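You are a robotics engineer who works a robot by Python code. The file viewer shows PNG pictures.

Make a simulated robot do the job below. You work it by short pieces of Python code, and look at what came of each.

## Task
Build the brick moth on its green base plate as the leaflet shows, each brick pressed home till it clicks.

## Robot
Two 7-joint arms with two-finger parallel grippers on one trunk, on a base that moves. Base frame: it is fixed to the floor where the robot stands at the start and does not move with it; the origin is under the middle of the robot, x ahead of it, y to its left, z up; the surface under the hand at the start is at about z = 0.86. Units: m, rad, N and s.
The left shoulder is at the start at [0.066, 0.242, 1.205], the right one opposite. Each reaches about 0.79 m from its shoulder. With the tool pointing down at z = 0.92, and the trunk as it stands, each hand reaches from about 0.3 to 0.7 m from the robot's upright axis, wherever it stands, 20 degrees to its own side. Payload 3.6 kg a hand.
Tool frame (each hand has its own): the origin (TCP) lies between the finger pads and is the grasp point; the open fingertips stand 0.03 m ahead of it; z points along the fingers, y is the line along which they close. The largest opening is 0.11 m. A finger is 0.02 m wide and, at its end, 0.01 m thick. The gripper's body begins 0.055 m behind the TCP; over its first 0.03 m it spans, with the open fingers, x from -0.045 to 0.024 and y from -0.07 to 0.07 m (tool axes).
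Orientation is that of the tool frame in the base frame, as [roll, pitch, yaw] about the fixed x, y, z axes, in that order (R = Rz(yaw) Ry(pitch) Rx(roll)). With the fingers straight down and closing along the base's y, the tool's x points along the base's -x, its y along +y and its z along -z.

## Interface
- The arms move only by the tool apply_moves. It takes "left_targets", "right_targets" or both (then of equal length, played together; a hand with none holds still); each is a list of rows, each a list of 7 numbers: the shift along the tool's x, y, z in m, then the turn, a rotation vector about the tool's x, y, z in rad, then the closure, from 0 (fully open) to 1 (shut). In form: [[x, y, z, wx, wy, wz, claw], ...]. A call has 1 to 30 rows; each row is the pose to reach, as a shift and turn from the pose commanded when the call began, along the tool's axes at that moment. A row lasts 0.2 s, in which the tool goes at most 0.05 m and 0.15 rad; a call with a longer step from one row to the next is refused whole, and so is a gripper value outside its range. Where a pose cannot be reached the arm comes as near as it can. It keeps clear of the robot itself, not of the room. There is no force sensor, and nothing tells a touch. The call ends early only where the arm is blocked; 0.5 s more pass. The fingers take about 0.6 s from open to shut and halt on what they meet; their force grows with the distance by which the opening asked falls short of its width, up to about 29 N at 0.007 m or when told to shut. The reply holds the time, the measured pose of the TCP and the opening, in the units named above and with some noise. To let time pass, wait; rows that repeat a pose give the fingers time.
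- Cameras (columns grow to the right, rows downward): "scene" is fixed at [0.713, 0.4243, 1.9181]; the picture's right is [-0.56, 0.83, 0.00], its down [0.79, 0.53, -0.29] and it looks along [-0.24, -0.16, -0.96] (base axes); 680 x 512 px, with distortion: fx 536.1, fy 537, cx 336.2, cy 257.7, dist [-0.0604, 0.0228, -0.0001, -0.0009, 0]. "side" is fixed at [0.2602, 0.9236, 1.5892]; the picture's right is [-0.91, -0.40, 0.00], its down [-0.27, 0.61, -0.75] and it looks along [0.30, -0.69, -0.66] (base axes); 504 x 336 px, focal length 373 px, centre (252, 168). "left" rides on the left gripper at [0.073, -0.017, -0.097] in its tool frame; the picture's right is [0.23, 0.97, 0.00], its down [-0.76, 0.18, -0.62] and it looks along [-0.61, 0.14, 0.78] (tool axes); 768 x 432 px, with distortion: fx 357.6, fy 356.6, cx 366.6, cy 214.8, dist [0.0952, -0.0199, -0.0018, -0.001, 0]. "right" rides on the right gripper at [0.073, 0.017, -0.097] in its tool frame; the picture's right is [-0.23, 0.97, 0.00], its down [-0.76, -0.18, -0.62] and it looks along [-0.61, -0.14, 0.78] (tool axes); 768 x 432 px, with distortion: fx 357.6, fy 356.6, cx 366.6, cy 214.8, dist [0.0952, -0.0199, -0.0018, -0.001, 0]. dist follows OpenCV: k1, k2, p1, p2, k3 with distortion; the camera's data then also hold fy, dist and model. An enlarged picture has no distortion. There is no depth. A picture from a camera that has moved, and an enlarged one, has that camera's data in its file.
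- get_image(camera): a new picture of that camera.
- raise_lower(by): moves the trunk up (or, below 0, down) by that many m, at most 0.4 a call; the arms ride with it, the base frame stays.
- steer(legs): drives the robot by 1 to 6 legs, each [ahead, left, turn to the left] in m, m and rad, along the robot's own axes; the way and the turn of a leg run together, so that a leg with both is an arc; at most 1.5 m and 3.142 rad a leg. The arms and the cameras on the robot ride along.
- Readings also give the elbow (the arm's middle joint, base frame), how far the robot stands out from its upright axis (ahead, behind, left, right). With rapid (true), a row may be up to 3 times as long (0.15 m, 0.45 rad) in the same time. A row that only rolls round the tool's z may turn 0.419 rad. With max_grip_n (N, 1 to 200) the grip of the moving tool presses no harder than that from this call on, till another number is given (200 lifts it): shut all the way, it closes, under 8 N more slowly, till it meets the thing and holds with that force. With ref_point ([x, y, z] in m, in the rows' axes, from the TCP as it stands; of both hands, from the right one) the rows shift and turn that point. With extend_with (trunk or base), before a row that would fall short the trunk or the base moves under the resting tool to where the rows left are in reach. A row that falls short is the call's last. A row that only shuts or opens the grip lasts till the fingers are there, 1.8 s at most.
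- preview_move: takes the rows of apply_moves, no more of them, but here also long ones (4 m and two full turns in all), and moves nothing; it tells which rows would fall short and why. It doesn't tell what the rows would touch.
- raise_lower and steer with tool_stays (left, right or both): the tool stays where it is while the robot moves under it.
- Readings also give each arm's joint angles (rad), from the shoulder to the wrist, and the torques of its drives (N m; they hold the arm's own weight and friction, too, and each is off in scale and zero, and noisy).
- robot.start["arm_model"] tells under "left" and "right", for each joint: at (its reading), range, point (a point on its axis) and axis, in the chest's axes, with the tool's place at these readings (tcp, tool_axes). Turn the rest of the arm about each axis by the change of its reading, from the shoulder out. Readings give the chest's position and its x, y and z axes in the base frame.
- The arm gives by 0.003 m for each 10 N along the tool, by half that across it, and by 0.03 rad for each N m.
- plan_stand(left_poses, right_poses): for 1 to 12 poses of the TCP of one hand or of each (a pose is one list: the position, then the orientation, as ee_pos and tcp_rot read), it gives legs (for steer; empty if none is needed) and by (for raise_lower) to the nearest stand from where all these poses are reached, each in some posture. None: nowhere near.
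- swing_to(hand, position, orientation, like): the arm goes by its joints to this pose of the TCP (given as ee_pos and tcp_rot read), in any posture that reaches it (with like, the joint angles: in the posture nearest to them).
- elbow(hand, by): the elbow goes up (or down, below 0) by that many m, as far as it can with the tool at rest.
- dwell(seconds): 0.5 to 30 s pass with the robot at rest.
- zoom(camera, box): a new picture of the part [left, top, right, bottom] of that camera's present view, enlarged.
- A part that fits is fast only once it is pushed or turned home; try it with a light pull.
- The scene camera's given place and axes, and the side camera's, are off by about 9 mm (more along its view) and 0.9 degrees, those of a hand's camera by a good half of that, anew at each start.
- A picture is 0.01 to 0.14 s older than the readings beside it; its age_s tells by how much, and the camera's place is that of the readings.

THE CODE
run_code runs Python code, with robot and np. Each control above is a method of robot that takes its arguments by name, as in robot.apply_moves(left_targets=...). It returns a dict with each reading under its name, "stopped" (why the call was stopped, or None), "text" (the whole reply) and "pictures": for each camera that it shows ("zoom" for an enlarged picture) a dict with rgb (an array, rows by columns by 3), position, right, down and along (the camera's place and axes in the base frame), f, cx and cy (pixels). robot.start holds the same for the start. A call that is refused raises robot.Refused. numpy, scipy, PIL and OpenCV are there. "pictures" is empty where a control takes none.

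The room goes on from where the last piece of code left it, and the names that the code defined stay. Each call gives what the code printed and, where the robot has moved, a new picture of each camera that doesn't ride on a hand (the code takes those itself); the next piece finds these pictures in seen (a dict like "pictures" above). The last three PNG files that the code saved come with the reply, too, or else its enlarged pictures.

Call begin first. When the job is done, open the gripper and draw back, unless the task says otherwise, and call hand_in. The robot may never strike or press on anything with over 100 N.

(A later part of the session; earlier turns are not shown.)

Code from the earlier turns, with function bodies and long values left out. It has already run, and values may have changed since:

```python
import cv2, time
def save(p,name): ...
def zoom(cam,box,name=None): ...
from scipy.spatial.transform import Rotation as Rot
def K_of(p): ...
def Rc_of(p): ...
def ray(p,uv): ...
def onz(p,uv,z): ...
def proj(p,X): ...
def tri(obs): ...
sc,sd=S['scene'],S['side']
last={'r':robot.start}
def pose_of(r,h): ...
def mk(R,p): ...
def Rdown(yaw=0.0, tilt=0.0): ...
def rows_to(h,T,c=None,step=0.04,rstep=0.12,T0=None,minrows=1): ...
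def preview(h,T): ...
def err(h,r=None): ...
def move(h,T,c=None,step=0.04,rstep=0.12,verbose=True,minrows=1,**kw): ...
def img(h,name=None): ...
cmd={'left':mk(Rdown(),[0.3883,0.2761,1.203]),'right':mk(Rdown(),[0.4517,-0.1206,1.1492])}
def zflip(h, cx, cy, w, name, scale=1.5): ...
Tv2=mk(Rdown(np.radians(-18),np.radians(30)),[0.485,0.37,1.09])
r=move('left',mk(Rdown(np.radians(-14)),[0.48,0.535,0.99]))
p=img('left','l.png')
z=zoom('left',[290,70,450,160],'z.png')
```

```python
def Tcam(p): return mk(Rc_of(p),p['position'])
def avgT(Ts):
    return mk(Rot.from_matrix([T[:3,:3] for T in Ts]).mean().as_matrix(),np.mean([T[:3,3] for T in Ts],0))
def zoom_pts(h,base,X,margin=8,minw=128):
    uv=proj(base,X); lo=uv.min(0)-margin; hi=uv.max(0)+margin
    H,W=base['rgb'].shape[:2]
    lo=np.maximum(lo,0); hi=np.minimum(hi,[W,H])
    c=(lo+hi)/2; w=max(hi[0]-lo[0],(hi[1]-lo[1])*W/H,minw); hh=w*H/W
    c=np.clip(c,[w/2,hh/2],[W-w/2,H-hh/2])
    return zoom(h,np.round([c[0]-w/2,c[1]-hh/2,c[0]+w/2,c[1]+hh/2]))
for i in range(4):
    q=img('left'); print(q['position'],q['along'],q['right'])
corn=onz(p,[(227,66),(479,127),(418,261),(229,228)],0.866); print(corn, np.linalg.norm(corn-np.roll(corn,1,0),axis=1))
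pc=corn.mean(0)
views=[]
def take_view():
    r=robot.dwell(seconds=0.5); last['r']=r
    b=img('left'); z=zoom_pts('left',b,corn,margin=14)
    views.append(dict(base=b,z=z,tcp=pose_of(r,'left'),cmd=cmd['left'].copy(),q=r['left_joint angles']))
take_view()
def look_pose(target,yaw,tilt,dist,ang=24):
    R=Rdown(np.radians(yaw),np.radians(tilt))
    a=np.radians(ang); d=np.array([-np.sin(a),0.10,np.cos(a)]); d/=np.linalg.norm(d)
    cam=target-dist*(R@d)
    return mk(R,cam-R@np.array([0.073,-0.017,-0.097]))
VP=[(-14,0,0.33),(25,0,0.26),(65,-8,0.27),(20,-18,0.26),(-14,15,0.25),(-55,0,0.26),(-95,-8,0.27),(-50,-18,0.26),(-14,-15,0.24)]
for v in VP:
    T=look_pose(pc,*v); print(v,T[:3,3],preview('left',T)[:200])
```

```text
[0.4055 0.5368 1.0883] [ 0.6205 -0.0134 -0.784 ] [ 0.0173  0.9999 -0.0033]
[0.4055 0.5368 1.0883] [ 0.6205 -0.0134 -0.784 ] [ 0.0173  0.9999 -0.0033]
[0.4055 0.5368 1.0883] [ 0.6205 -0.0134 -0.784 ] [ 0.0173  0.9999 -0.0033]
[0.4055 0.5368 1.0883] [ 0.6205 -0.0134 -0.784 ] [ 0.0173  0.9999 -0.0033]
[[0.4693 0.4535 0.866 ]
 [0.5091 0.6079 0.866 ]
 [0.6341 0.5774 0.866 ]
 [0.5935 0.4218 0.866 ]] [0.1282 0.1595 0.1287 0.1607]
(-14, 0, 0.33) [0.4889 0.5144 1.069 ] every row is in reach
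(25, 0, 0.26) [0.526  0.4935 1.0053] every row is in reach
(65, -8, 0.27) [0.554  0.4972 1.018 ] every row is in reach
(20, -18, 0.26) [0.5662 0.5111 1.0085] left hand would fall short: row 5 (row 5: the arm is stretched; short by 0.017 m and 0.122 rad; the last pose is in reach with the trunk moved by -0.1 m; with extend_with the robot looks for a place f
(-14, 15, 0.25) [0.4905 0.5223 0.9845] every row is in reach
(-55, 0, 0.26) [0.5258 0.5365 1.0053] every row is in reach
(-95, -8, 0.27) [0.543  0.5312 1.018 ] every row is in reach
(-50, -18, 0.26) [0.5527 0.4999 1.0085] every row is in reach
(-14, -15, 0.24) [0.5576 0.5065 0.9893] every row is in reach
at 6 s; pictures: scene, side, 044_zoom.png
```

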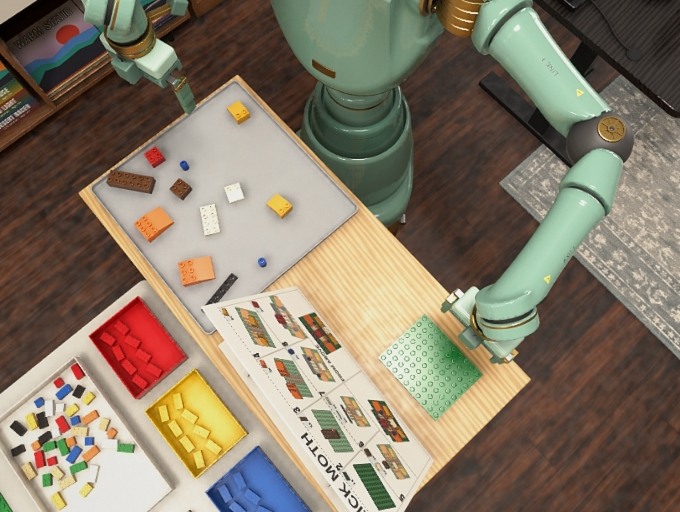

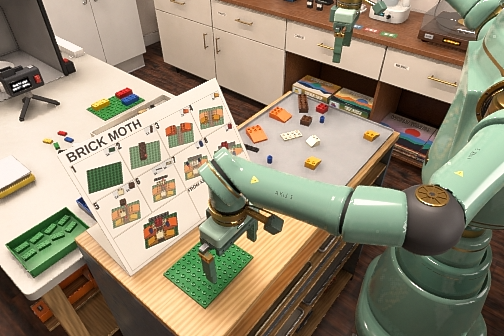

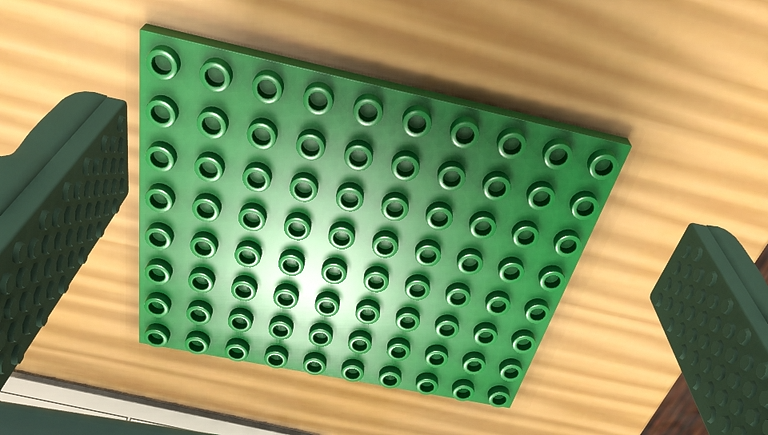

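```python
for v in [(-14,0,0.33),(25,0,0.26),(65,0,0.27),(20,10,0.26),(-14,15,0.25),(-55,0,0.26),(-95,-8,0.27),(-50,-15,0.26),(-14,-12,0.24)]:
    T=look_pose(pc,*v); t=preview('left',T)
    if not t.startswith('every'): print(v,'skip',t[:150]); continue
    r=move('left',T)
    if r['stopped']: break
    take_view()
ims=[cv2.resize(v['z']['rgb'],(384,216),interpolation=cv2.INTER_AREA) for v in views]
while len(ims)%4: ims.append(ims[0]*0)
save(np.vstack([np.hstack(ims[i:i+4]) for i in range(0,len(ims),4)]),'m.png')
```

```text
left pos [0.4882 0.5146 1.0684] err mm [-0.7  0.2 -0.6] deg [-0.14  0.04 -0.07] w 0.1097 stopped: None
left pos [0.5258 0.493  1.0063] err mm [-0.2 -0.5  1. ] deg [-0.23  0.14  0.07] w 0.1097 stopped: None
left pos [0.545  0.4786 1.0146] err mm [-0.1  0.5  0.2] deg [ 0.04 -0.18  0.06] w 0.1097 stopped: None
left pos [0.5026 0.4892 1.0009] err mm [0.6 1.5 3.3] deg [ 0.28 -0.17  0.24] w 0.1097 stopped: None
left pos [0.4913 0.5229 0.9855] err mm [0.8 0.6 1. ] deg [0.1  0.02 0.07] w 0.1097 stopped: None
left pos [0.526  0.5366 1.0056] err mm [0.2 0.1 0.3] deg [-0.24  0.15 -0.04] w 0.1097 stopped: None
left pos [0.5426 0.5308 1.0213] err mm [-0.4 -0.4  3.3] deg [-0.09  0.04  0.09] w 0.1097 stopped: None
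left pos [0.5482 0.5054 1.0096] err mm [ 0.3 -0.3  0.7] deg [ 0.14 -0.14  0.24] w 0.1097 stopped: None
left pos [0.5523 0.5089 0.99  ] err mm [0.9 0.8 0.5] deg [-0.08  0.05  0.06] w 0.1097 stopped: None
at 27 s; pictures: scene, side, m.png
```

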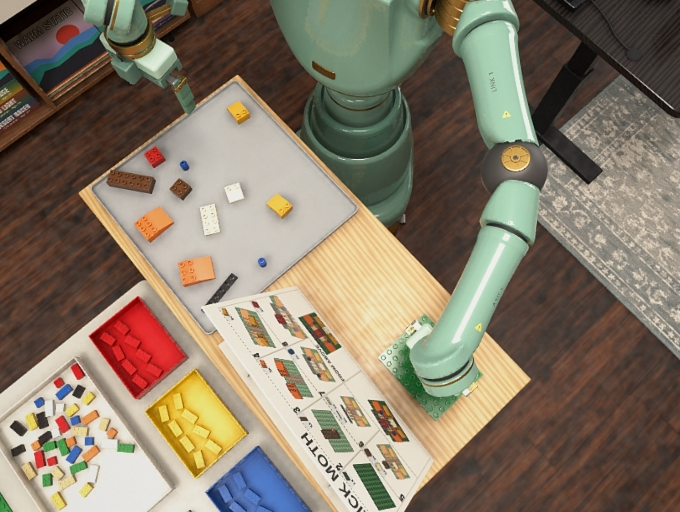

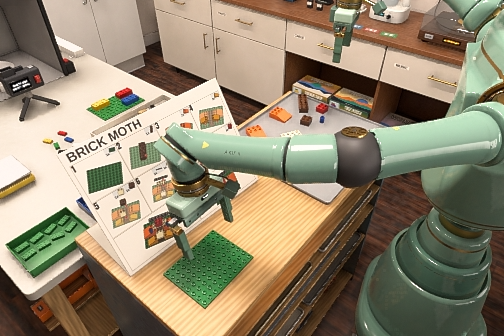

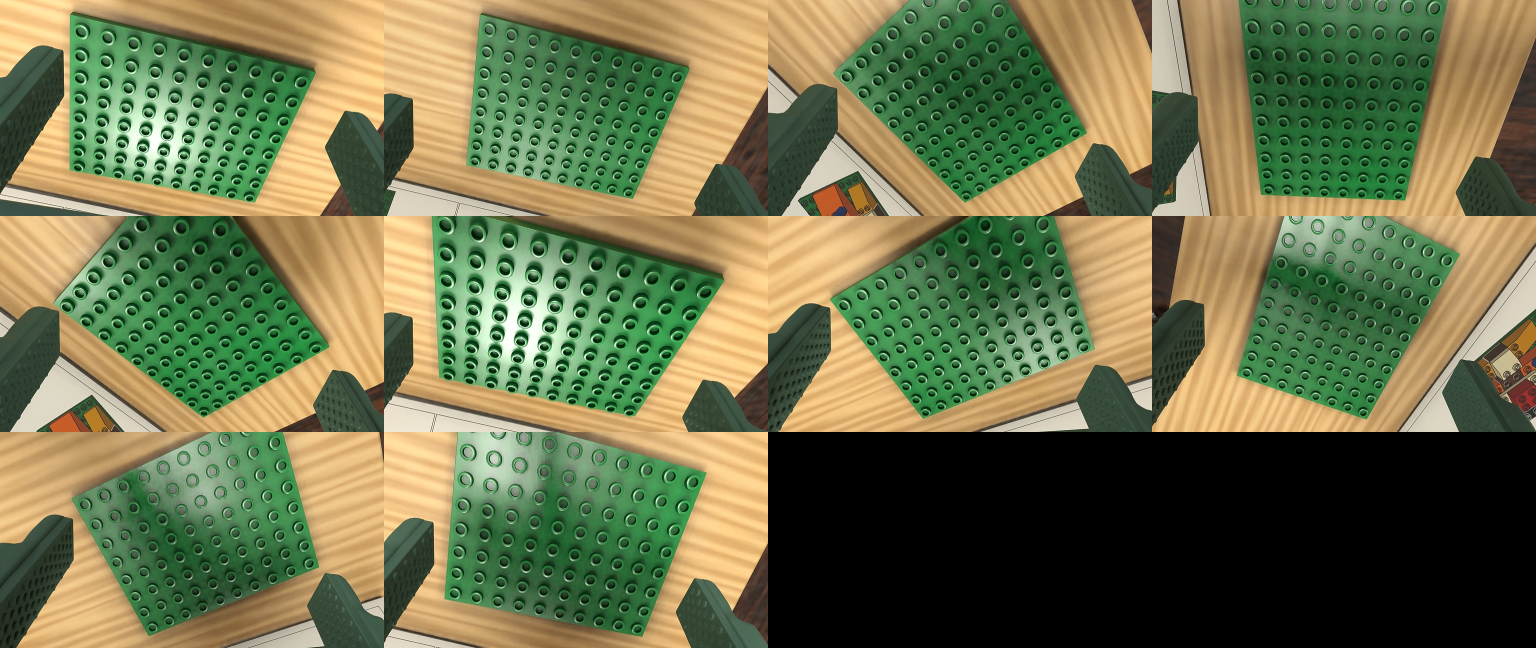

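```python
from scipy.optimize import least_squares
from scipy import ndimage as ndi
P=0.016
def TR(x): return mk(Rot.from_rotvec(x[3:6]).as_matrix(),x[:3])
def Tyaw(x,y,z,yaw): return mk(Rot.from_euler('z',yaw).as_matrix(),[x,y,z])
def ap(T,X): return np.asarray(X,float)@T[:3,:3].T+T[:3,3]
def pin(p,Xc): # camera-frame points -> pixels
    Xc=np.asarray(Xc,float).reshape(-1,3)
    if 'dist' in p:
        K,d=K_of(p); return cv2.projectPoints(Xc,np.zeros(3),np.zeros(3),K,d)[0].reshape(-1,2)
    return np.c_[p['f']*Xc[:,0]/Xc[:,2]+p['cx'],p.get('fy',p['f'])*Xc[:,1]/Xc[:,2]+p['cy']]
def rectify(p,Tco,h,xr,yr,s=8000):
    # Tco object in camera frame; output rows = -X (forward up), cols = -Y
    xs=np.arange(xr[1],xr[0],-1/s); ys=np.arange(yr[1],yr[0],-1/s)
    XX,YY=np.meshgrid(xs,ys,indexing='ij')
    uv=pin(p,ap(Tco,np.c_[XX.ravel(),YY.ravel(),np.full(XX.size,h)])).astype(np.float32).reshape(*XX.shape,2)
    return cv2.remap(p['rgb'],uv[...,0],uv[...,1],cv2.INTER_CUBIC),xs,ys
d=(corn[2]+corn[3]-corn[0]-corn[1]); yaw0=np.arctan2(d[1],d[0]); print(np.degrees(yaw0),pc)
Tp=Tyaw(*pc,yaw0)
ims=[]
for v in views[:9]:
    im,_,_=rectify(v['z'],np.linalg.inv(Tcam(v['z']))@Tp,0,(-.072,.072),(-.088,.088),3000); 
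    cv2.rectangle(im,(24,24),(24+480,24+384),(255,0,0),1); ims.append(im)
save(np.vstack([np.hstack(ims[i:i+3]) for i in (0,3,6)]),'m.png')
b=img('left'); z=zoom_pts('left',b,ap(Tp,[[-0.056,0.0,0]]),minw=100); save(cv2.resize(z['rgb'],None,fx=2,fy=2,interpolation=cv2.INTER_CUBIC),'z.png'); print({k:v for k,v in z.items() if k!='rgb'})
```

```text
-14.015217317821811 [0.5515 0.5152 0.866 ]
{'position': array([0.4983, 0.5039, 1.1024]), 'right': array([0.0208, 0.9987, 0.0459]), 'down': array([ 0.8909, -0.0394,  0.4525]), 'along': array([ 0.4537,  0.0314, -0.8906]), 'f': 2804.2, 'cx': 196.4, 'cy': 1645.1, 'age_s': 0.022}
at 27 s; pictures: m.png, z.png
```

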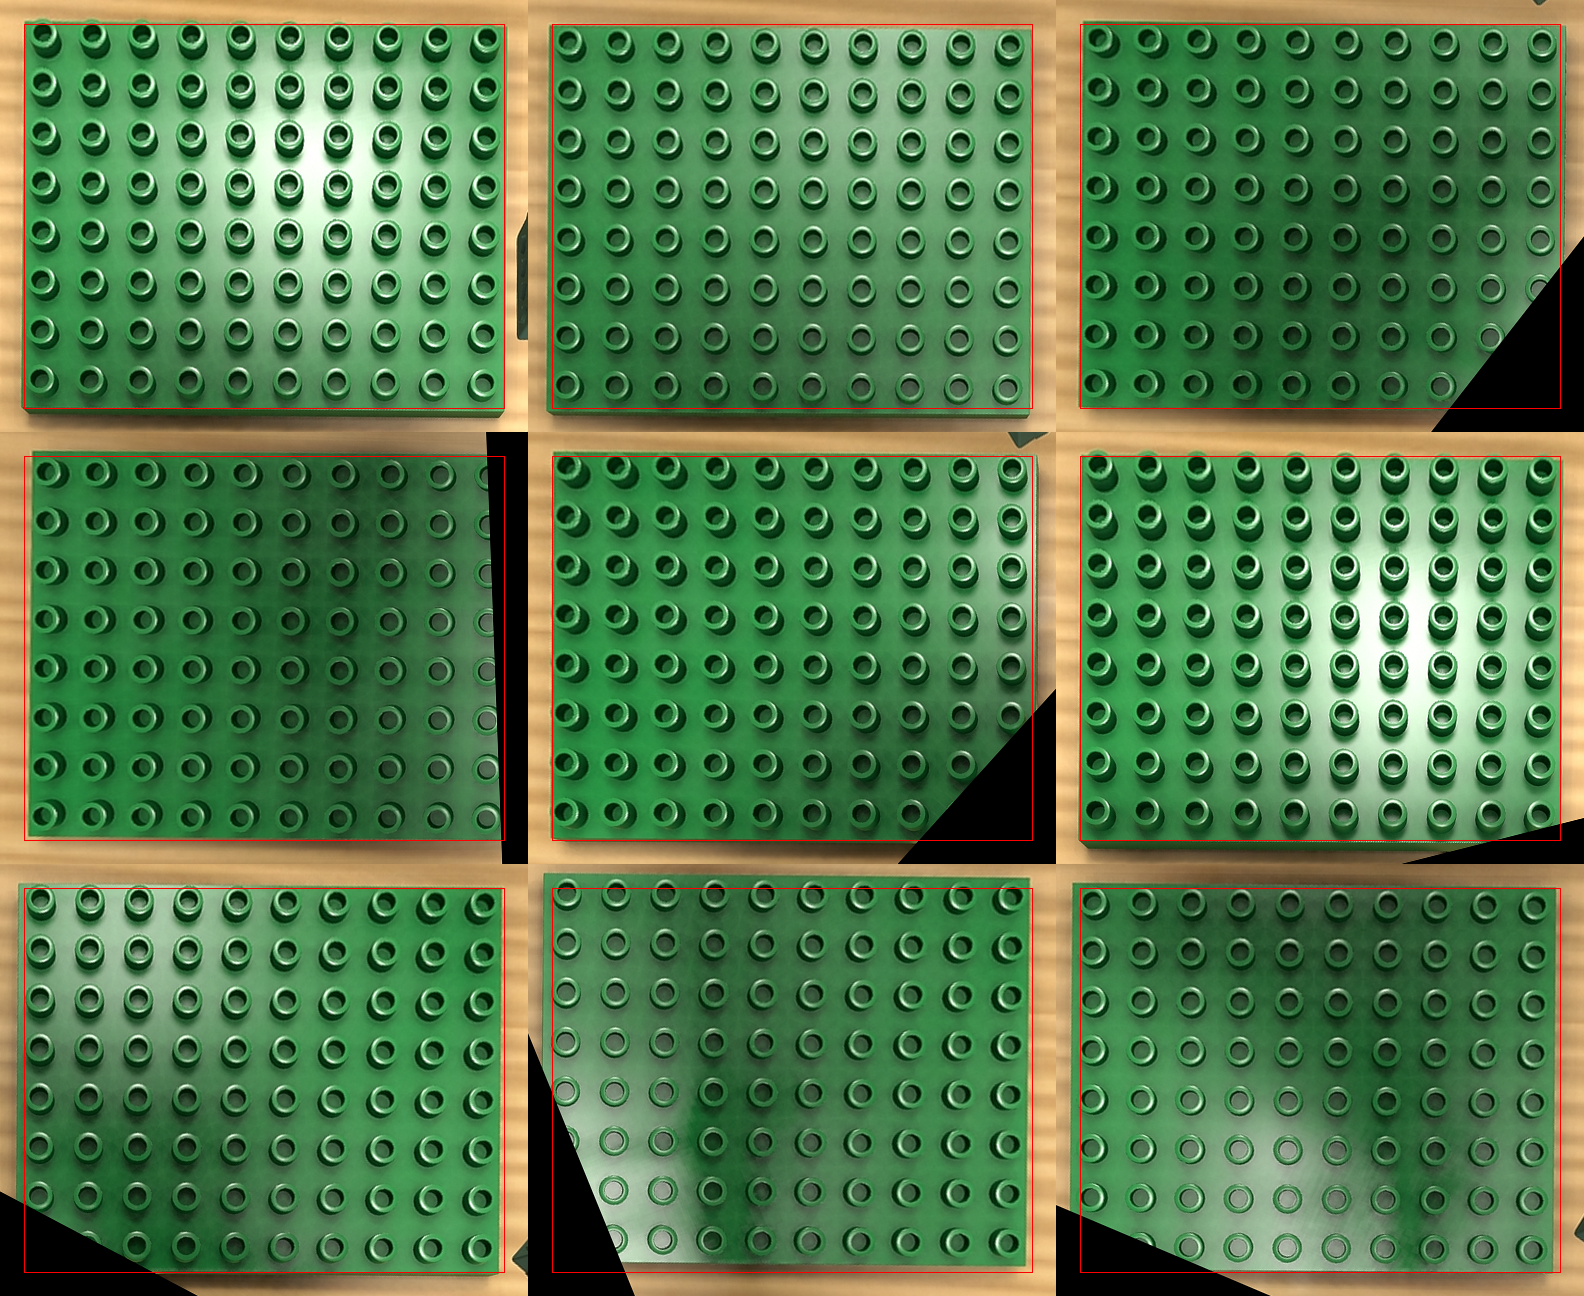

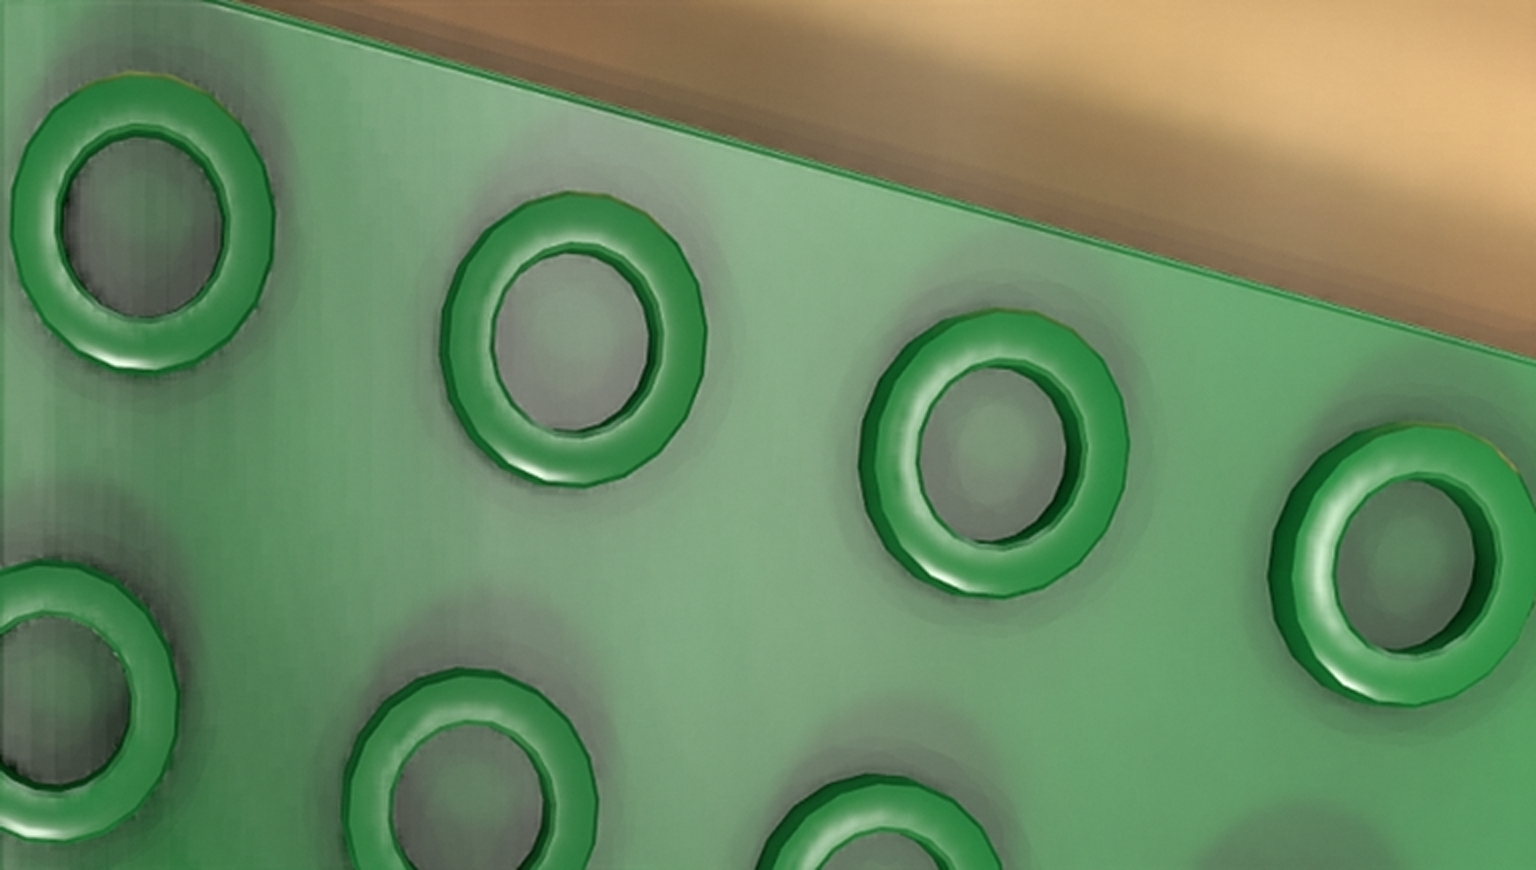

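```python
from scipy.spatial import ConvexHull
G=dict(hs=0.0045,ro=0.00475,ri=0.003,bev=0.0004,gap=0.0001)
def planes_of(V):
    eq=ConvexHull(V).equations; return np.unique(np.round(eq,7),axis=0)
def prism(cx,cy,r,z0,z1,n=10):
    a=np.arange(n)*2*np.pi/n; N=np.c_[np.cos(a),np.sin(a),np.zeros(n)]
    return np.r_[np.c_[N,-(N@[cx,cy,0])-r],[[0,0,1,-z1],[0,0,-1,z0]]]
def circ(cx,cy,r,z,n):
    a=(np.arange(n)+.5)*2*np.pi/n
    return np.c_[cx+r*np.cos(a),cy+r*np.sin(a),np.full(n,z)],np.c_[-np.sin(a),np.cos(a),np.zeros(n)]
def make_model(nx,ny,h,flat=None,lip=0.004,rnd=False,ns=20,ds=0.001):
    # origin bottom centre; slope (if any) falls toward -X, 'flat' rows of studs at +X end
    a=nx*P/2-G['gap']; b=ny*P/2-G['gap']; X=[];D=[];kind=[];sol=[];segs=[]
    def seg(p,q,k=0):
        p=np.array(p,float);q=np.array(q,float);L=np.linalg.norm(q-p);n=max(2,int(L/ds))
        t=np.linspace(0.0008/L,1-0.0008/L,n)[:,None]; X.append(p+(q-p)*t);D.append(np.tile((q-p)/L,(n,1)));kind.append(np.full(n,k));segs.append((p,q))
    if rnd:
        for z,k in((0,4),(h,0)):
            x,d=circ(0,0,a,z,48);X.append(x);D.append(d);kind.append(np.full(48,k))
        sol.append(prism(0,0,a*0.97,0,h,16))
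    else:
        prof=[(a,0),(a,h),(-a,h),(-a,0)] if flat is None else [(a,0),(a,h),(nx*P/2-flat*P,h),(-a,lip),(-a,0)]
        for i,(x,z) in enumerate(prof):
            x2,z2=prof[(i+1)%len(prof)]
            for s in(-b,b): seg((x,s,z),(x2,s,z2),4 if z==0 and z2==0 else 0)
            seg((x,-b,z),(x,b,z),4 if z==0 else 0)
        sol.append(planes_of(np.array([(x,s,z) for x,z in prof for s in(-b,b)])))
    studs=[((i-(nx-1)/2)*P,(j-(ny-1)/2)*P) for i in range(nx) for j in range(ny) if flat is None or i>=nx-flat]
    for cx,cy in studs:
        for r,z,k in((G['ro'],h+G['hs']-G['bev'],1),(G['ri'],h+G['hs']-G['bev'],2),(G['ro'],h,3)):
            x,d=circ(cx,cy,r,z,ns);X.append(x);D.append(d);kind.append(np.full(ns,k))
    ssol=[prism(cx,cy,G['ro']*0.93,h,h+G['hs']-G['bev']-0.0002) for cx,cy in studs]
    return dict(X=np.vstack(X),D=np.vstack(D),kind=np.concatenate(kind),sol=sol+ssol,studs=np.array([(x,y,h+G['hs']) for x,y in studs]),nx=nx,ny=ny,h=h,rnd=rnd,flat=flat,
                box=np.array([(x,y,z) for x in(-a,a) for y in(-b,b) for z in(0,h+G['hs'])]))
def occluded(Xo,co,sols,eps=0.00025):
    # Xo points, co camera, all in solids' frame
    occ=np.zeros(len(Xo),bool); d=co-Xo
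    for pl in sols:
        f0=Xo@pl[:,:3].T+pl[:,3]+eps; dn=d@pl[:,:3].T
        with np.errstate(divide='ignore',invalid='ignore'): t=-f0/dn
        tin=np.where(dn<0,t,-np.inf).max(1); tout=np.where(dn>0,t,np.inf).min(1)
        occ|=(np.maximum(tin,0)<np.minimum(tout,1))
    return occ
def grip_solids(w):
    S=[]
    for s in(-1,1):
        V=[(x,s*(w/2+y),z) for x in(-0.0115,0.0115) for y,z in((-0.0005,0.031),(0.012,0.031),(0.026,-0.02),(0.03,-0.055),(-0.0005,-0.055))]
        S.append(planes_of(np.array(V)))
    S.append(planes_of(np.array([(x,y,z) for x in(-0.045,0.027) for y in(-0.1,0.1) for z in(-0.085,-0.053)])))
    return S
def prep(p):
    if '_f' not in p:
        f=np.sqrt(p['rgb'].astype(np.float32)/255+0.01)
        p['_f']=cv2.GaussianBlur(f,(0,0),0.8)
    return p['_f']
def samples(m,Tco,p,occl=(),kinds=None):
    # returns visible X,D in object frame. occl: list of (T_cam_from_solidframe, solids)
    X,D,kd=m['X'],m['D'],m['kind']; co=np.linalg.inv(Tco)[:3,3]
    if m['rnd']:
        v=co[:2]/np.linalg.norm(co[:2]); r=P/2-G['gap']; zz=np.linspace(0.001,m['h']-0.001,16)
        for s in(-1,1):
            X=np.r_[X,np.c_[np.tile(s*r*np.array([-v[1],v[0]]),(16,1)),zz]];D=np.r_[D,np.tile([0,0,1.],(16,1))];kd=np.r_[kd,np.zeros(16,int)]
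    if kinds is not None:
        k=np.isin(kd,kinds);X,D,kd=X[k],D[k],kd[k]
    Xc=ap(Tco,X); uv=pin(p,Xc); H,W=p['rgb'].shape[:2]
    k=(Xc[:,2]>0.02)&(uv[:,0]>6)&(uv[:,0]<W-7)&(uv[:,1]>6)&(uv[:,1]<H-7); X,D,kd,Xc=X[k],D[k],kd[k],Xc[k]
    k=~occluded(X,co,m['sol'])
    for Tcs,sols in occl:
        Ti=np.linalg.inv(Tcs); k&=~occluded(ap(Ti,Xc),Ti[:3,3],sols)
    return X[k],D[k],kd[k]
def normals(p,Tco,X,D):
    uv=pin(p,ap(Tco,X)); t=pin(p,ap(Tco,X+D*1e-4))-uv; t/=np.linalg.norm(t,axis=1,keepdims=True)+1e-12
    return uv,np.c_[-t[:,1],t[:,0]]
def profiles(p,uv,n,R):
    s=np.arange(-R-1,R+1.01,0.5); f=prep(p); t=np.c_[n[:,1],-n[:,0]]; acc=0
    for o in(-1.5,0,1.5):
        q=(uv[:,None]+o*t[:,None]+n[:,None]*s[None,:,None]).astype(np.float32)
        acc=acc+cv2.remap(f,q[...,0],q[...,1],cv2.INTER_LINEAR,borderMode=cv2.BORDER_REPLICATE)
    g=np.linalg.norm(acc[:,2:]-acc[:,:-2],axis=2)/3
    return s[1:-1],g
def match(p,Tco,X,D,rng):
    uv,n=normals(p,Tco,X,D); ppm=p['f']/np.median(ap(Tco,X)[:,2]); R=max(2,int(np.ceil(rng*ppm)))
    s,g=profiles(p,uv,n,R)
    pk=np.zeros_like(g,bool); pk[:,1:-1]=(g[:,1:-1]>=g[:,2:])&(g[:,1:-1]>g[:,:-2])
    sc=np.where(pk,np.sqrt(g)*np.exp(-0.5*(s/(0.8*R))**2),0); i=np.clip(sc.argmax(1),1,len(s)-2); a=np.arange(len(i))
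    g0,g1,g2=g[a,i-1],g[a,i],g[a,i+1]; off=s[i]+0.5*np.clip(0.5*(g0-g2)/(g0-2*g1+g2-1e-12),-1,1)
    w=np.clip(g1/0.03,0,1)*(sc.max(1)>0)*(g1>0.006)
    return uv+n*off[:,None],n,w,ppm
def coarse(p,Tco,X,D,dirs,rng,step):
    # search shifts of the object along two object-frame directions
    f=prep(p); ppm=p['f']/np.median(ap(Tco,X)[:,2]); fb=cv2.GaussianBlur(f,(0,0),max(0.6,step*ppm*0.5))
    gx=cv2.Sobel(fb,cv2.CV_32F,1,0); gy=cv2.Sobel(fb,cv2.CV_32F,0,1)
    if len(X)>900: k=np.random.default_rng(0).choice(len(X),900,replace=False);X,D=X[k],D[k]
    uv,n=normals(p,Tco,X,D); J=[(pin(p,ap(Tco,X+np.array(d)*1e-3))-uv)/1e-3 for d in dirs]
    s=np.arange(-rng,rng+1e-9,step); A,B=np.meshgrid(s,s,indexing='ij'); A=A.ravel();B=B.ravel()
    q=(uv[None]+A[:,None,None]*J[0][None]+B[:,None,None]*J[1][None]).astype(np.float32)
    a=cv2.remap(gx,q[...,0],q[...,1],cv2.INTER_LINEAR);b=cv2.remap(gy,q[...,0],q[...,1],cv2.INTER_LINEAR)
    sc=np.sqrt(np.linalg.norm(a*n[None,:,0:1]+b*n[None,:,1:2],axis=2)).mean(1); i=sc.argmax()
    return A[i]*np.array(dirs[0])+B[i]*np.array(dirs[1]),sc[i]
def overlay(p,items,scale=2,flip=True):
    im=cv2.resize(p['rgb'],None,fx=scale,fy=scale,interpolation=cv2.INTER_CUBIC)
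    for Tco,X,col in items:
        if len(X):
            for u in (pin(p,ap(Tco,X))+0.5)*scale-0.5: cv2.circle(im,(int(round(u[0]*4)),int(round(u[1]*4))),5,col,-1,cv2.LINE_AA,2)
    return np.ascontiguousarray(im[::-1,::-1]) if flip else im
def fit_cam(m,p,Tco,occl=(),kinds=None,rngs=(0.0015,0.001,0.0006,0.0004),prior=None):
    T0=Tco.copy()
    for rg in rngs:
        X,D,kd=samples(m,Tco,p,occl,kinds); q,n,w,ppm=match(p,Tco,X,D,rg)
        def f(x):
            T=Tco@TR(x); r=((pin(p,ap(T,X))-q)*n).sum(1)/ppm*1000
            r=w*r/np.sqrt(1+np.abs(r)/0.15)
            if prior is not None:
                E=np.linalg.inv(T0)@T; r=np.r_[r,np.r_[E[:3,3],Rot.from_matrix(E[:3,:3]).as_rotvec()]*prior]
            return r
        s=least_squares(f,np.zeros(6),x_scale=[1e-3]*3+[1e-2]*3); Tco=Tco@TR(s.x)
    r=((pin(p,ap(Tco,X))-q)*n).sum(1)/ppm*1000
    return Tco,dict(X=X,q=q,n=n,w=w,ppm=ppm,r=r,kd=kd)
Xn=avgT([np.linalg.inv(v['tcp'])@Tcam(v['z']) for v in views]); print(Xn)
for v in views:
    E=np.linalg.inv(Xn)@np.linalg.inv(v['tcp'])@Tcam(v['z']); print((E[:3,3]*1000).round(2),np.degrees(Rot.from_matrix(E[:3,:3]).as_rotvec()).round(3))
mplate=make_model(8,10,0.0064,ns=16)
Tp=Tyaw(pc[0],pc[1],0.866-0.0064,yaw0)
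t0=time.time()
for v in views:
    p=v['z']; Tco=np.linalg.inv(Tcam(p))@Tp; oc=[(np.linalg.inv(Xn),grip_solids(0.11))]
    X,D,kd=samples(mplate,Tco,p,oc); sh,s=coarse(p,Tco,X,D,[(1,0,0),(0,1,0)],0.006,0.0004)
    Tco=Tco@mk(np.eye(3),sh); v['Tco'],v['o']=fit_cam(mplate,p,Tco,oc)
    W=Tcam(p)@v['Tco']; o=v['o']
    print(sh*1000,W[:3,3],np.degrees(Rot.from_matrix(W[:3,:3]).as_euler('xyz')).round(2),[round(float(np.median(np.abs(o['r'][o['kd']==k]))),3) for k in range(4)])
print(time.time()-t0)
v=views[0]; save(overlay(v['z'],[(v['Tco'],v['o']['X'],(255,0,0))]),'a.png')
```

```text
[[ 0.2267 -0.7622 -0.6064  0.0727]
 [ 0.974   0.1774  0.1412 -0.017 ]
 [-0.0001 -0.6226  0.7825 -0.098 ]
 [ 0.      0.      0.      1.    ]]
[-0.96 -0.49  0.83] [0.022 0.035 0.028]
[ 0.13 -0.12 -0.16] [ 0.017  0.088 -0.04 ]
[0.16 1.08 0.7 ] [0.048 0.1   0.063]
[0.45 0.09 0.46] [ 0.067  0.021 -0.034]
[-0.68 -0.82  0.97] [-0.003  0.03  -0.07 ]
[-0.59 -0.53  0.51] [-0.056 -0.091  0.061]
[-0.22  0.71 -1.32] [-0.018 -0.041  0.011]
[ 1.45 -0.37 -0.36] [-0.015 -0.122 -0.047]
[ 1.3   0.49 -0.36] [ 0.001 -0.059  0.04 ]
[-1.03 -0.04 -1.26] [-0.062  0.039 -0.012]
[-0.4 -0.4 -0. ] [0.5503 0.5153 0.8616] [  0.18   0.08 -14.46] [0.115, 0.141, 0.096, 0.086]
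[-3.2  0.8  0. ] [0.5484 0.5165 0.8604] [  0.4    0.32 -14.3 ] [0.235, 0.202, 0.208, 0.328]
[ 0.  -1.6  0. ] [0.5507 0.5138 0.8618] [  0.11   0.21 -14.52] [0.094, 0.229, 0.072, 0.136]
[ 1.2 -2.4  0. ] [0.5518 0.5119 0.8613] [  0.05   0.19 -14.46] [0.117, 0.205, 0.079, 0.143]
[ 0.8 -0.8  0. ] [0.5509 0.5138 0.8617] [  0.12   0.12 -14.29] [0.127, 0.178, 0.088, 0.112]
[-0.4 -0.4 -0. ] [0.5501 0.5151 0.861 ] [  0.16   0.11 -14.38] [0.13, 0.143, 0.091, 0.085]
[-1.2  2.4  0. ] [0.5513 0.5178 0.8592] [  0.28  -0.17 -14.37] [0.253, 0.16, 0.211, 0.366]
[3.2 3.2 0. ] [0.5551 0.5179 0.8611] [  0.21   1.44 -14.3 ] [0.396, 0.266, 0.292, 0.354]
[0.4 2.  0. ] [0.5524 0.5175 0.8621] [  0.28   0.04 -14.46] [0.102, 0.253, 0.057, 0.144]
[0. 0. 0.] [0.5515 0.5146 0.8608] [ -0.91   0.44 -14.38] [0.32, 0.226, 0.272, 0.318]
9.799509286880493
at 27 s; pictures: a.png
```

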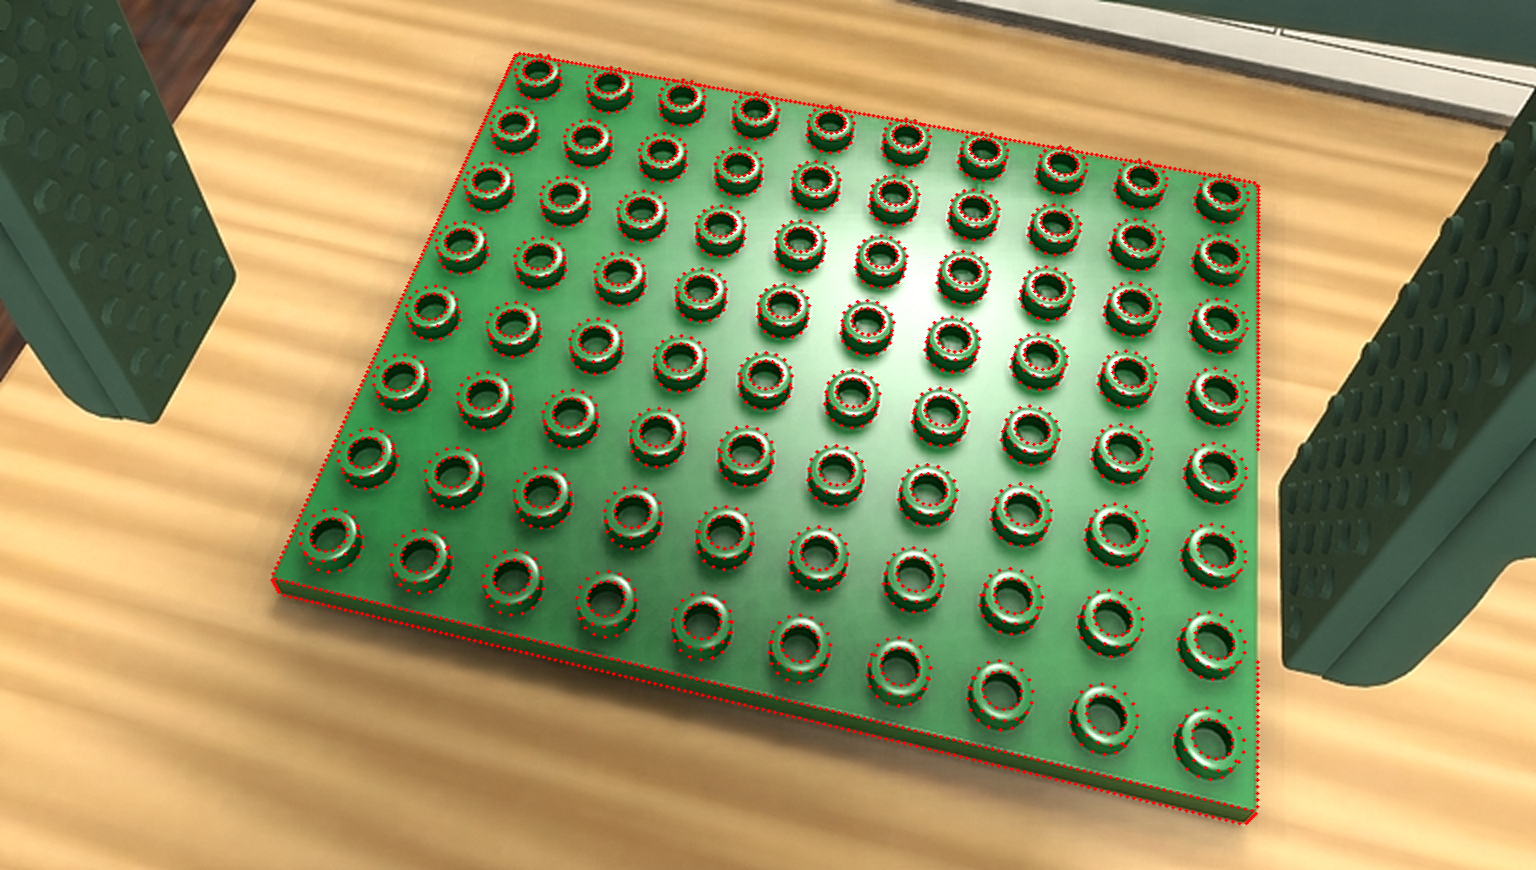

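```python
def lg(T): return np.r_[T[:3,3]*1000,np.degrees(Rot.from_matrix(T[:3,:3]).as_rotvec())]
def calib(vs,src,fitscale=False):
    def f(x):
        dX=TR(x[:6]); W=Tyaw(*x[6:10]); r=[]
        for v in vs:
            C=(Tcam(v['z']) if src=='cam' else v['tcp']@Xn)@dX
            M=v['Tco'].copy(); M[:3,3]*=(1+x[10]*fitscale)
            e=lg(np.linalg.inv(W)@C@M); r.append(e*[1,1,1,3,3,3])
        return np.concatenate(r)
    s=least_squares(f,np.r_[np.zeros(6),0.551,0.515,0.86,-0.25,0],x_scale=[1e-3]*3+[1e-2]*3+[1e-3]*3+[1e-2,1e-2])
    return s.x,f(s.x).reshape(-1,6)/[1,1,1,3,3,3]
good=[views[i] for i in (0,2,3,4,5,8)]
for src in('cam','tcp'):
    x,res=calib(good,src); print(src,lg(TR(x[:6])),x[6:]);print(res.round(2))
x,res=calib(good,'cam'); dX=TR(x[:6]); Tp=Tyaw(*x[6:10])
oc=[(np.linalg.inv(Xn@dX),grip_solids(0.11))]
for v in views:
    p=v['z']; Tco=np.linalg.inv(Tcam(p)@dX)@Tp
    X,D,kd=samples(mplate,Tco,p,oc); sh,s=coarse(p,Tco,X,D,[(1,0,0),(0,1,0)],0.003,0.0002)
    v['Tco'],v['o']=fit_cam(mplate,p,Tco@mk(np.eye(3),sh),oc,kinds=[0,1,2,3],rngs=(0.001,0.001,0.0007,0.0005,0.0005)); o=v['o']
    print(sh*1000,[round(float(np.median(np.abs(o['r'][o['kd']==k]))),3) for k in range(4)])
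for src in('cam','tcp'):
  for fs in (False,True):
    x,res=calib(views,src,fs); print(src,lg(TR(x[:6])),x[6:]);print(res.round(2))
```

```text
cam [-0.1339  1.8258  2.2124 -0.0354 -0.1352 -0.1652] [ 0.5535  0.5146  0.8611 -0.2511  0.    ]
[[-0.24 -0.31 -0.02 -0.02 -0.   -0.02]
 [ 0.03  0.22  0.08  0.01  0.02 -0.08]
 [-0.19 -0.06 -0.39  0.09 -0.02 -0.03]
 [ 0.42  0.09  0.59  0.01 -0.06  0.1 ]
 [-0.36 -0.58  0.12 -0.04  0.03 -0.  ]
 [ 0.34  0.65 -0.37  0.09  0.08  0.03]]
tcp [ 0.5328  1.3561  3.2139 -0.0178 -0.262   0.0243] [ 0.5533  0.515   0.8605 -0.2549  0.    ]
[[-0.14  0.34  0.54 -0.04 -0.01 -0.03]
 [ 0.04 -0.99 -0.4  -0.02 -0.07 -0.1 ]
 [ 0.25 -0.22 -0.4   0.14  0.01 -0.08]
 [ 0.08  0.59  1.41  0.06  0.01  0.03]
 [-0.21  0.37  0.26  0.02  0.11  0.11]
 [-0.02 -0.09 -1.4   0.1   0.1   0.08]]
[-0.2 -0.4 -0. ] [0.124, 0.15, 0.091, 0.093]
[-1.   0.4  0. ] [0.099, 0.255, 0.072, 0.125]
[0.  0.2 0. ] [0.106, 0.215, 0.067, 0.133]
[-0.2 -0.2 -0. ] [0.116, 0.206, 0.08, 0.143]
[0.6 0.4 0. ] [0.126, 0.177, 0.085, 0.111]
[-0.2 -0.6 -0. ] [0.137, 0.146, 0.086, 0.086]
[-0.2  0.   0. ] [0.125, 0.216, 0.069, 0.111]
[1.4 0.  0. ] [0.092, 0.234, 0.061, 0.156]
[0.4 0.6 0. ] [0.101, 0.249, 0.054, 0.139]
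[ 1.4 -0.4  0. ] [0.114, 0.228, 0.061, 0.125]
cam [-0.1603  1.2439  3.2505 -0.0835 -0.1687 -0.1237] [ 0.5539  0.5146  0.8605 -0.2521  0.    ]
[[-0.22 -0.43 -0.35 -0.   -0.06 -0.02]
 [-1.13  0.17  0.2  -0.04 -0.04  0.06]
 [-0.    0.38 -0.2   0.05  0.1  -0.07]
 [-0.4   0.3  -0.79  0.14 -0.02 -0.02]
 [ 0.57  0.33  0.34  0.03 -0.08  0.1 ]
 [-0.06 -0.65 -0.1  -0.02 -0.02  0.01]
 [-0.38 -0.19 -0.01  0.    0.01  0.01]
 [ 0.72  0.19  1.04  0.01  0.11 -0.05]
 [ 0.09  0.52 -0.81  0.01  0.09  0.01]
 [ 0.81 -0.62  0.68  0.   -0.   -0.02]]
cam [-0.1631  1.6483  1.6251 -0.0835 -0.1688 -0.1237] [ 0.5539  0.5146  0.8604 -0.2521  0.0064]
[[ 0.   -0.5  -0.23 -0.   -0.06 -0.02]
 [-0.99  0.22 -0.16 -0.04 -0.04  0.06]
 [-0.04  0.38 -0.18  0.05  0.1  -0.07]
 [-0.43  0.31 -0.82  0.14 -0.02 -0.02]
 [ 0.52  0.31  0.35  0.03 -0.08  0.1 ]
 [-0.15 -0.66 -0.03 -0.02 -0.02  0.01]
 [-0.42 -0.17  0.02  0.    0.01  0.01]
 [ 0.71  0.2   1.    0.01  0.11 -0.05]
 [ 0.05  0.54 -0.78  0.01  0.09  0.01]
 [ 0.75 -0.63  0.83  0.   -0.   -0.02]]
tcp [-0.1468  0.3827  4.1185 -0.0737 -0.1529 -0.1095] [ 0.5536  0.5147  0.8592 -0.2522  0.    ]
[[-0.35  0.3   0.66 -0.02 -0.08 -0.02]
 [-0.65 -0.32  0.2  -0.06 -0.05 -0.03]
 [-0.02 -1.04 -0.23  0.02  0.   -0.08]
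 [ 0.29  0.01 -0.35  0.2   0.01 -0.06]
 [ 0.21  0.64  1.56  0.05 -0.03  0.04]
 [-0.14  0.19  0.42 -0.01  0.06  0.12]
 [ 0.14  0.16 -1.51  0.06  0.01  0.04]
 [ 0.42 -0.23  0.93  0.09 -0.01 -0.03]
 [-0.69 -0.05 -1.3   0.07  0.07  0.07]
 [ 0.77  0.35 -0.38 -0.03  0.07 -0.05]]
tcp [-0.1522  0.8801  2.1257 -0.0737 -0.1528 -0.1095] [ 0.5536  0.5147  0.8592 -0.2522  0.0078]
[[-0.08  0.22  0.82 -0.02 -0.08 -0.02]
 [-0.48 -0.26 -0.25 -0.06 -0.05 -0.03]
 [-0.07 -1.05 -0.2   0.02  0.   -0.08]
 [ 0.26  0.01 -0.38  0.2   0.01 -0.06]
 [ 0.15  0.61  1.57  0.05 -0.03  0.04]
 [-0.25  0.18  0.51 -0.01  0.06  0.12]
 [ 0.09  0.2  -1.48  0.06  0.01  0.04]
 [ 0.41 -0.21  0.88  0.09 -0.01 -0.03]
 [-0.74 -0.03 -1.27  0.07  0.07  0.07]
 [ 0.69  0.33 -0.19 -0.03  0.07 -0.05]]
at 27 s; pictures: none, as the robot has not moved
```

```python
for i in range(8):
    r=robot.dwell(seconds=0.5 if i<6 else 3); q=img('left'); T=pose_of(r,'left'); C=Tcam(q)@np.linalg.inv(Xn)
    print(r['t'],T[:3,3],C[:3,3],np.degrees(Rot.from_matrix(T[:3,:3]@cmd['left'][:3,:3].T).as_rotvec()).round(2),np.degrees(Rot.from_matrix(C[:3,:3]@cmd['left'][:3,:3].T).as_rotvec()).round(2))
for v in views:
    C=Tcam(v['z'])@np.linalg.inv(Xn)
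    print(((v['tcp'][:3,3]-v['cmd'][:3,3])*1000).round(1),((C[:3,3]-v['cmd'][:3,3])*1000).round(1),((C[:3,3]-v['tcp'][:3,3])*1000).round(1),v['q'])
```

```text
27.2 [0.5523 0.509  0.9904] [0.5519 0.508  0.9916] [-0.11 -0.06 -0.05] [-0.07 -0.13 -0.04]
27.7 [0.5523 0.509  0.9904] [0.5519 0.508  0.9915] [-0.11 -0.06 -0.05] [-0.07 -0.12 -0.04]
28.2 [0.5523 0.509  0.9904] [0.5519 0.508  0.9915] [-0.11 -0.06 -0.05] [-0.07 -0.12 -0.04]
28.7 [0.5523 0.509  0.9904] [0.5519 0.508  0.9915] [-0.11 -0.06 -0.05] [-0.07 -0.12 -0.04]
29.2 [0.5523 0.509  0.9904] [0.5519 0.508  0.9915] [-0.11 -0.06 -0.05] [-0.07 -0.12 -0.04]
29.7 [0.5523 0.509  0.9904] [0.5519 0.508  0.9915] [-0.11 -0.06 -0.05] [-0.07 -0.13 -0.04]
32.7 [0.5523 0.509  0.9904] [0.5519 0.508  0.9915] [-0.11 -0.06 -0.05] [-0.07 -0.12 -0.04]
35.7 [0.5523 0.509  0.9904] [0.5519 0.508  0.9915] [-0.11 -0.06 -0.05] [-0.07 -0.12 -0.04]
[0.3 1.1 1.2] [0.4 0.2 0.2] [ 0.1 -0.9 -1. ] [1.689, 1.25, -1.648, 1.326, 2.152, -1.798, 0.393]
[-0.8  0.1 -0.6] [-1.   0.4 -0.5] [-0.2  0.3  0. ] [1.95, 1.213, -1.731, 1.349, 2.325, -2.04, 0.571]
[-0.1 -0.5  1.1] [0.6 0.5 1.1] [0.7 1.  0.1] [1.834, 1.086, -1.798, 1.23, 2.231, -1.794, 1.129]
[-0.1  0.4  0.3] [-0.5  0.7 -0.1] [-0.4  0.3 -0.4] [1.892, 1.004, -1.899, 1.168, 2.272, -1.752, 1.813]
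[0.7 1.5 3.4] [1.2 1.1 2.1] [ 0.5 -0.5 -1.2] [1.819, 1.264, -1.78, 1.56, 1.967, -1.592, 1.134]
[0.  1.2 1.1] [0.2 0.4 0.5] [ 0.1 -0.8 -0.6] [1.702, 1.379, -1.688, 1.506, 2.012, -1.414, 0.281]
[0.  0.1 0.1] [-0.3  0.1  1.6] [-0.4 -0.1  1.5] [1.778, 1.084, -1.723, 1.077, 2.222, -1.833, -0.396]
[-0.5 -0.2  3.2] [0.6 0.4 3.3] [1.1 0.6 0.2] [1.785, 1.037, -1.693, 1.108, 2.087, -1.869, -0.988]
[ 0.4 -0.5  0.6] [1.4 0.3 1.2] [0.9 0.7 0.6] [1.812, 0.86, -1.831, 0.951, 2.22, -2.025, -0.122]
[1.  0.8 0.9] [ 0.5 -0.2  2. ] [-0.5 -1.   1.1] [1.756, 0.792, -1.847, 0.716, 2.377, -2.011, 0.332]
at 36 s; pictures: scene, side
```

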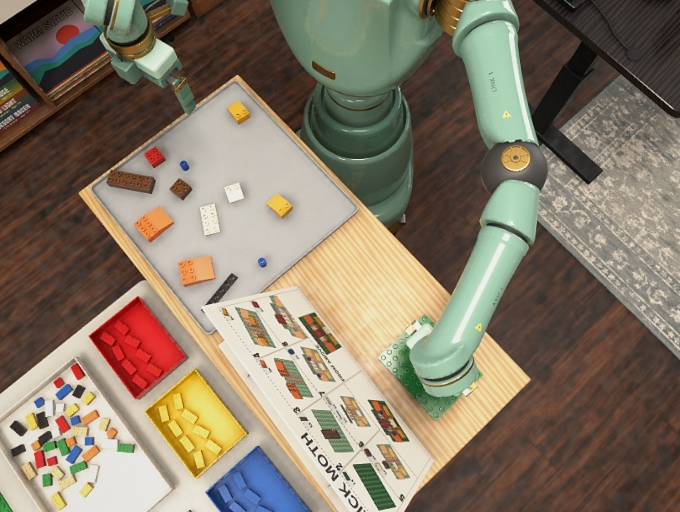

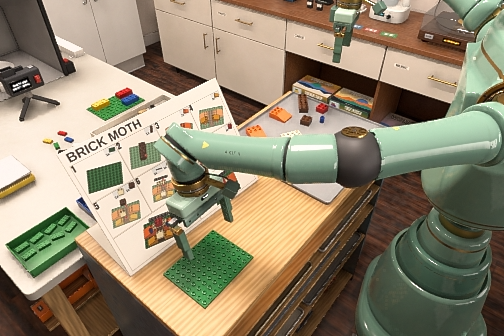

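```python
for v in views:
    C=Tcam(v['z'])@np.linalg.inv(Xn); v['tcp0']=v.get('tcp0',v['tcp']); v['tcp']=avgT([C,v['tcp0']])
x,res=calib(views,'tcp'); print(lg(TR(x[:6])),x[6:]);print(res.round(2), res.std(0))
x2,res=calib(views,'tcp',True); print(lg(TR(x2[:6])),x2[6:],res.std(0))
dX=TR(x[:6]); Tp=Tyaw(*x[6:10]); XC=Xn@dX
print(onz(sc,[(0,150),(190,15)],0.0))
zs=zoom('scene',[70,70,370,340],'a.png')
pr=img('right'); z=zoom('right',[250,0,570,215]); save(cv2.resize(z['rgb'][::-1,::-1],None,fx=1.6,fy=1.6,interpolation=cv2.INTER_CUBIC),'b.png')
for n,uv in dict(brown6=(131,181),red=(154,155),blue1=(184,164),brown2=(180,187),white_s=(234,191),white_p=(209,219),or1=(154,223),or2=(196,270),black=(224,288),blue2=(262,261),y1=(238,110),y2=(280,204)).items():
    print(n,onz(sc,[uv],0.89)[0]+[0.017,-0.007,0])
```

```text
[-0.1536  0.8145  3.6828 -0.0786 -0.1609 -0.1166] [ 0.5537  0.5147  0.8598 -0.2521  0.    ]
[[-0.28 -0.07  0.15 -0.01 -0.07 -0.02]
 [-0.89 -0.08  0.2  -0.05 -0.04  0.01]
 [-0.01 -0.33 -0.22  0.03  0.05 -0.08]
 [-0.05  0.16 -0.57  0.17 -0.   -0.04]
 [ 0.39  0.48  0.95  0.04 -0.06  0.07]
 [-0.1  -0.23  0.16 -0.01  0.02  0.07]
 [-0.12 -0.01 -0.76  0.03  0.01  0.02]
 [ 0.57 -0.02  0.98  0.05  0.05 -0.04]
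 [-0.3   0.23 -1.05  0.04  0.08  0.04]
 [ 0.79 -0.13  0.15 -0.01  0.03 -0.03]] [0.457  0.2246 0.635  0.0564 0.0478 0.0482]
[-0.1576  1.2654  1.8731 -0.0786 -0.1609 -0.1165] [ 0.5538  0.5147  0.8598 -0.2521  0.0071] [0.4102 0.2264 0.639  0.0564 0.0478 0.0482]
[[ 0.6076 -1.2955  0.    ]
 [-0.3448 -1.0604  0.    ]]
brown6 [ 0.5697 -0.2125  0.89  ]
red [ 0.4953 -0.2107  0.89  ]
blue1 [ 0.4762 -0.143   0.89  ]
brown2 [ 0.5227 -0.1164  0.89  ]
white_s [ 0.4669 -0.0159  0.89  ]
white_p [ 0.5455 -0.0211  0.89  ]
or1 [ 0.6157 -0.1106  0.89  ]
or2 [0.6462 0.024  0.89  ]
black [0.6442 0.0931 0.89  ]
blue2 [0.5574 0.1228 0.89  ]
y1 [ 0.307  -0.1263  0.89  ]
y2 [0.4373 0.0812 0.89  ]
at 36 s; pictures: a.png, b.png
```

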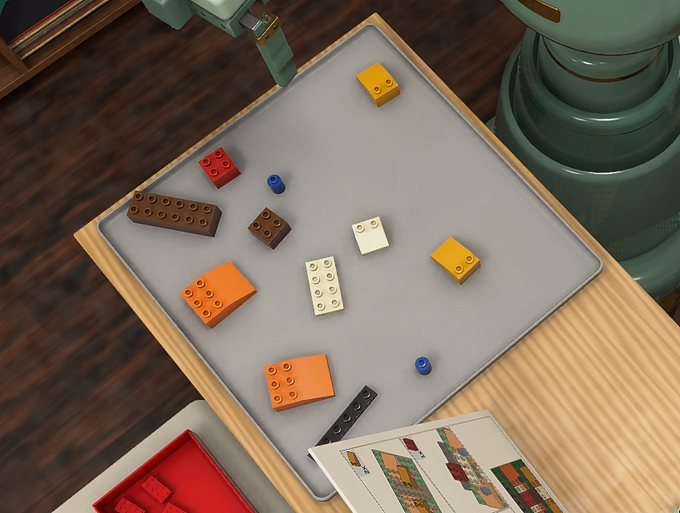

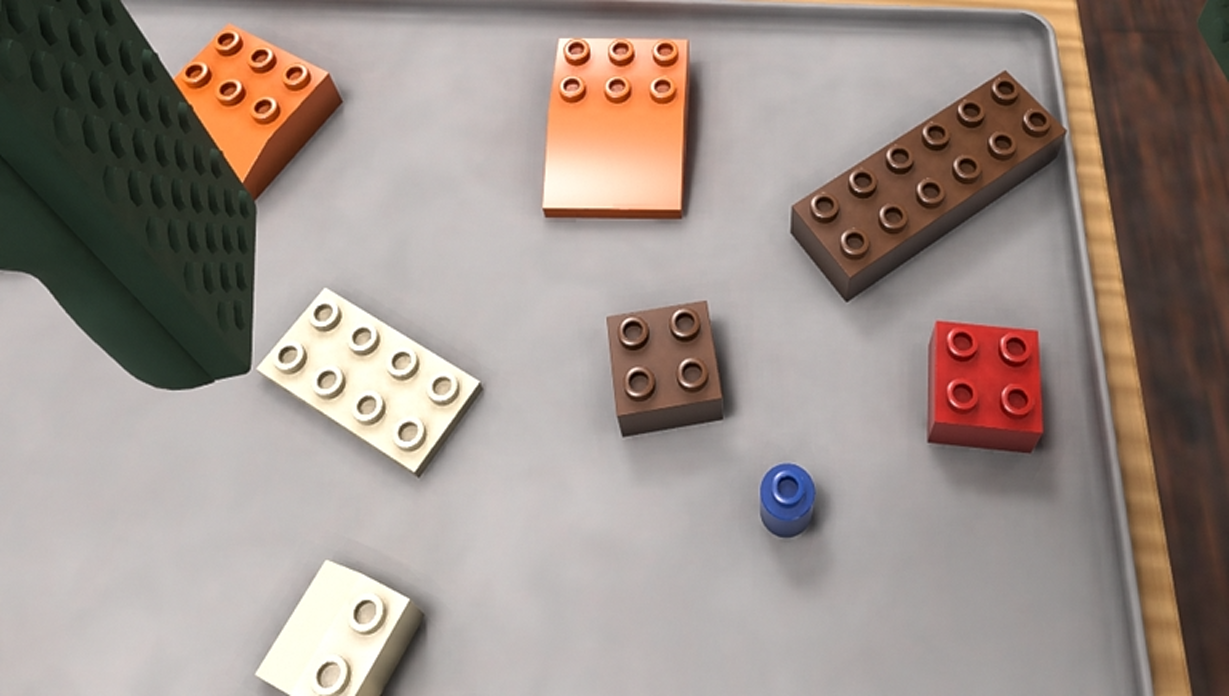

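```python
def P6(T): return list(map(float,np.r_[T[:3,3],Rot.from_matrix(T[:3,:3]).as_euler('xyz')]))
poses=[mk(Rdown(np.radians(a)),p) for a,p in [(-14,[0.554,0.515,0.90]),(-104,[0.61,0.50,0.93]),(76,[0.52,0.57,0.90]),(-14,[0.61,0.50,1.0]),(-45,[0.57,-0.215,0.90]),(-45,[0.57,-0.215,1.0]),(0,[0.495,-0.21,0.9]),(0,[0.616,-0.11,0.9]),(0,[0.307,-0.126,0.9]),(0,[0.646,0.024,0.9])]]
r=robot.plan_stand(left_poses=[P6(T) for T in poses]); print(r['text'])
zoom('side',[300,130,504,336],'a.png'); zoom('scene',[250,20,470,260],'b.png')
```

```text
legs: [[0.0, 0.15, 0.0], [0.0, 0.0, -1.047]]
by: -0.1
at 36 s; pictures: scene, side, a.png, b.png
```

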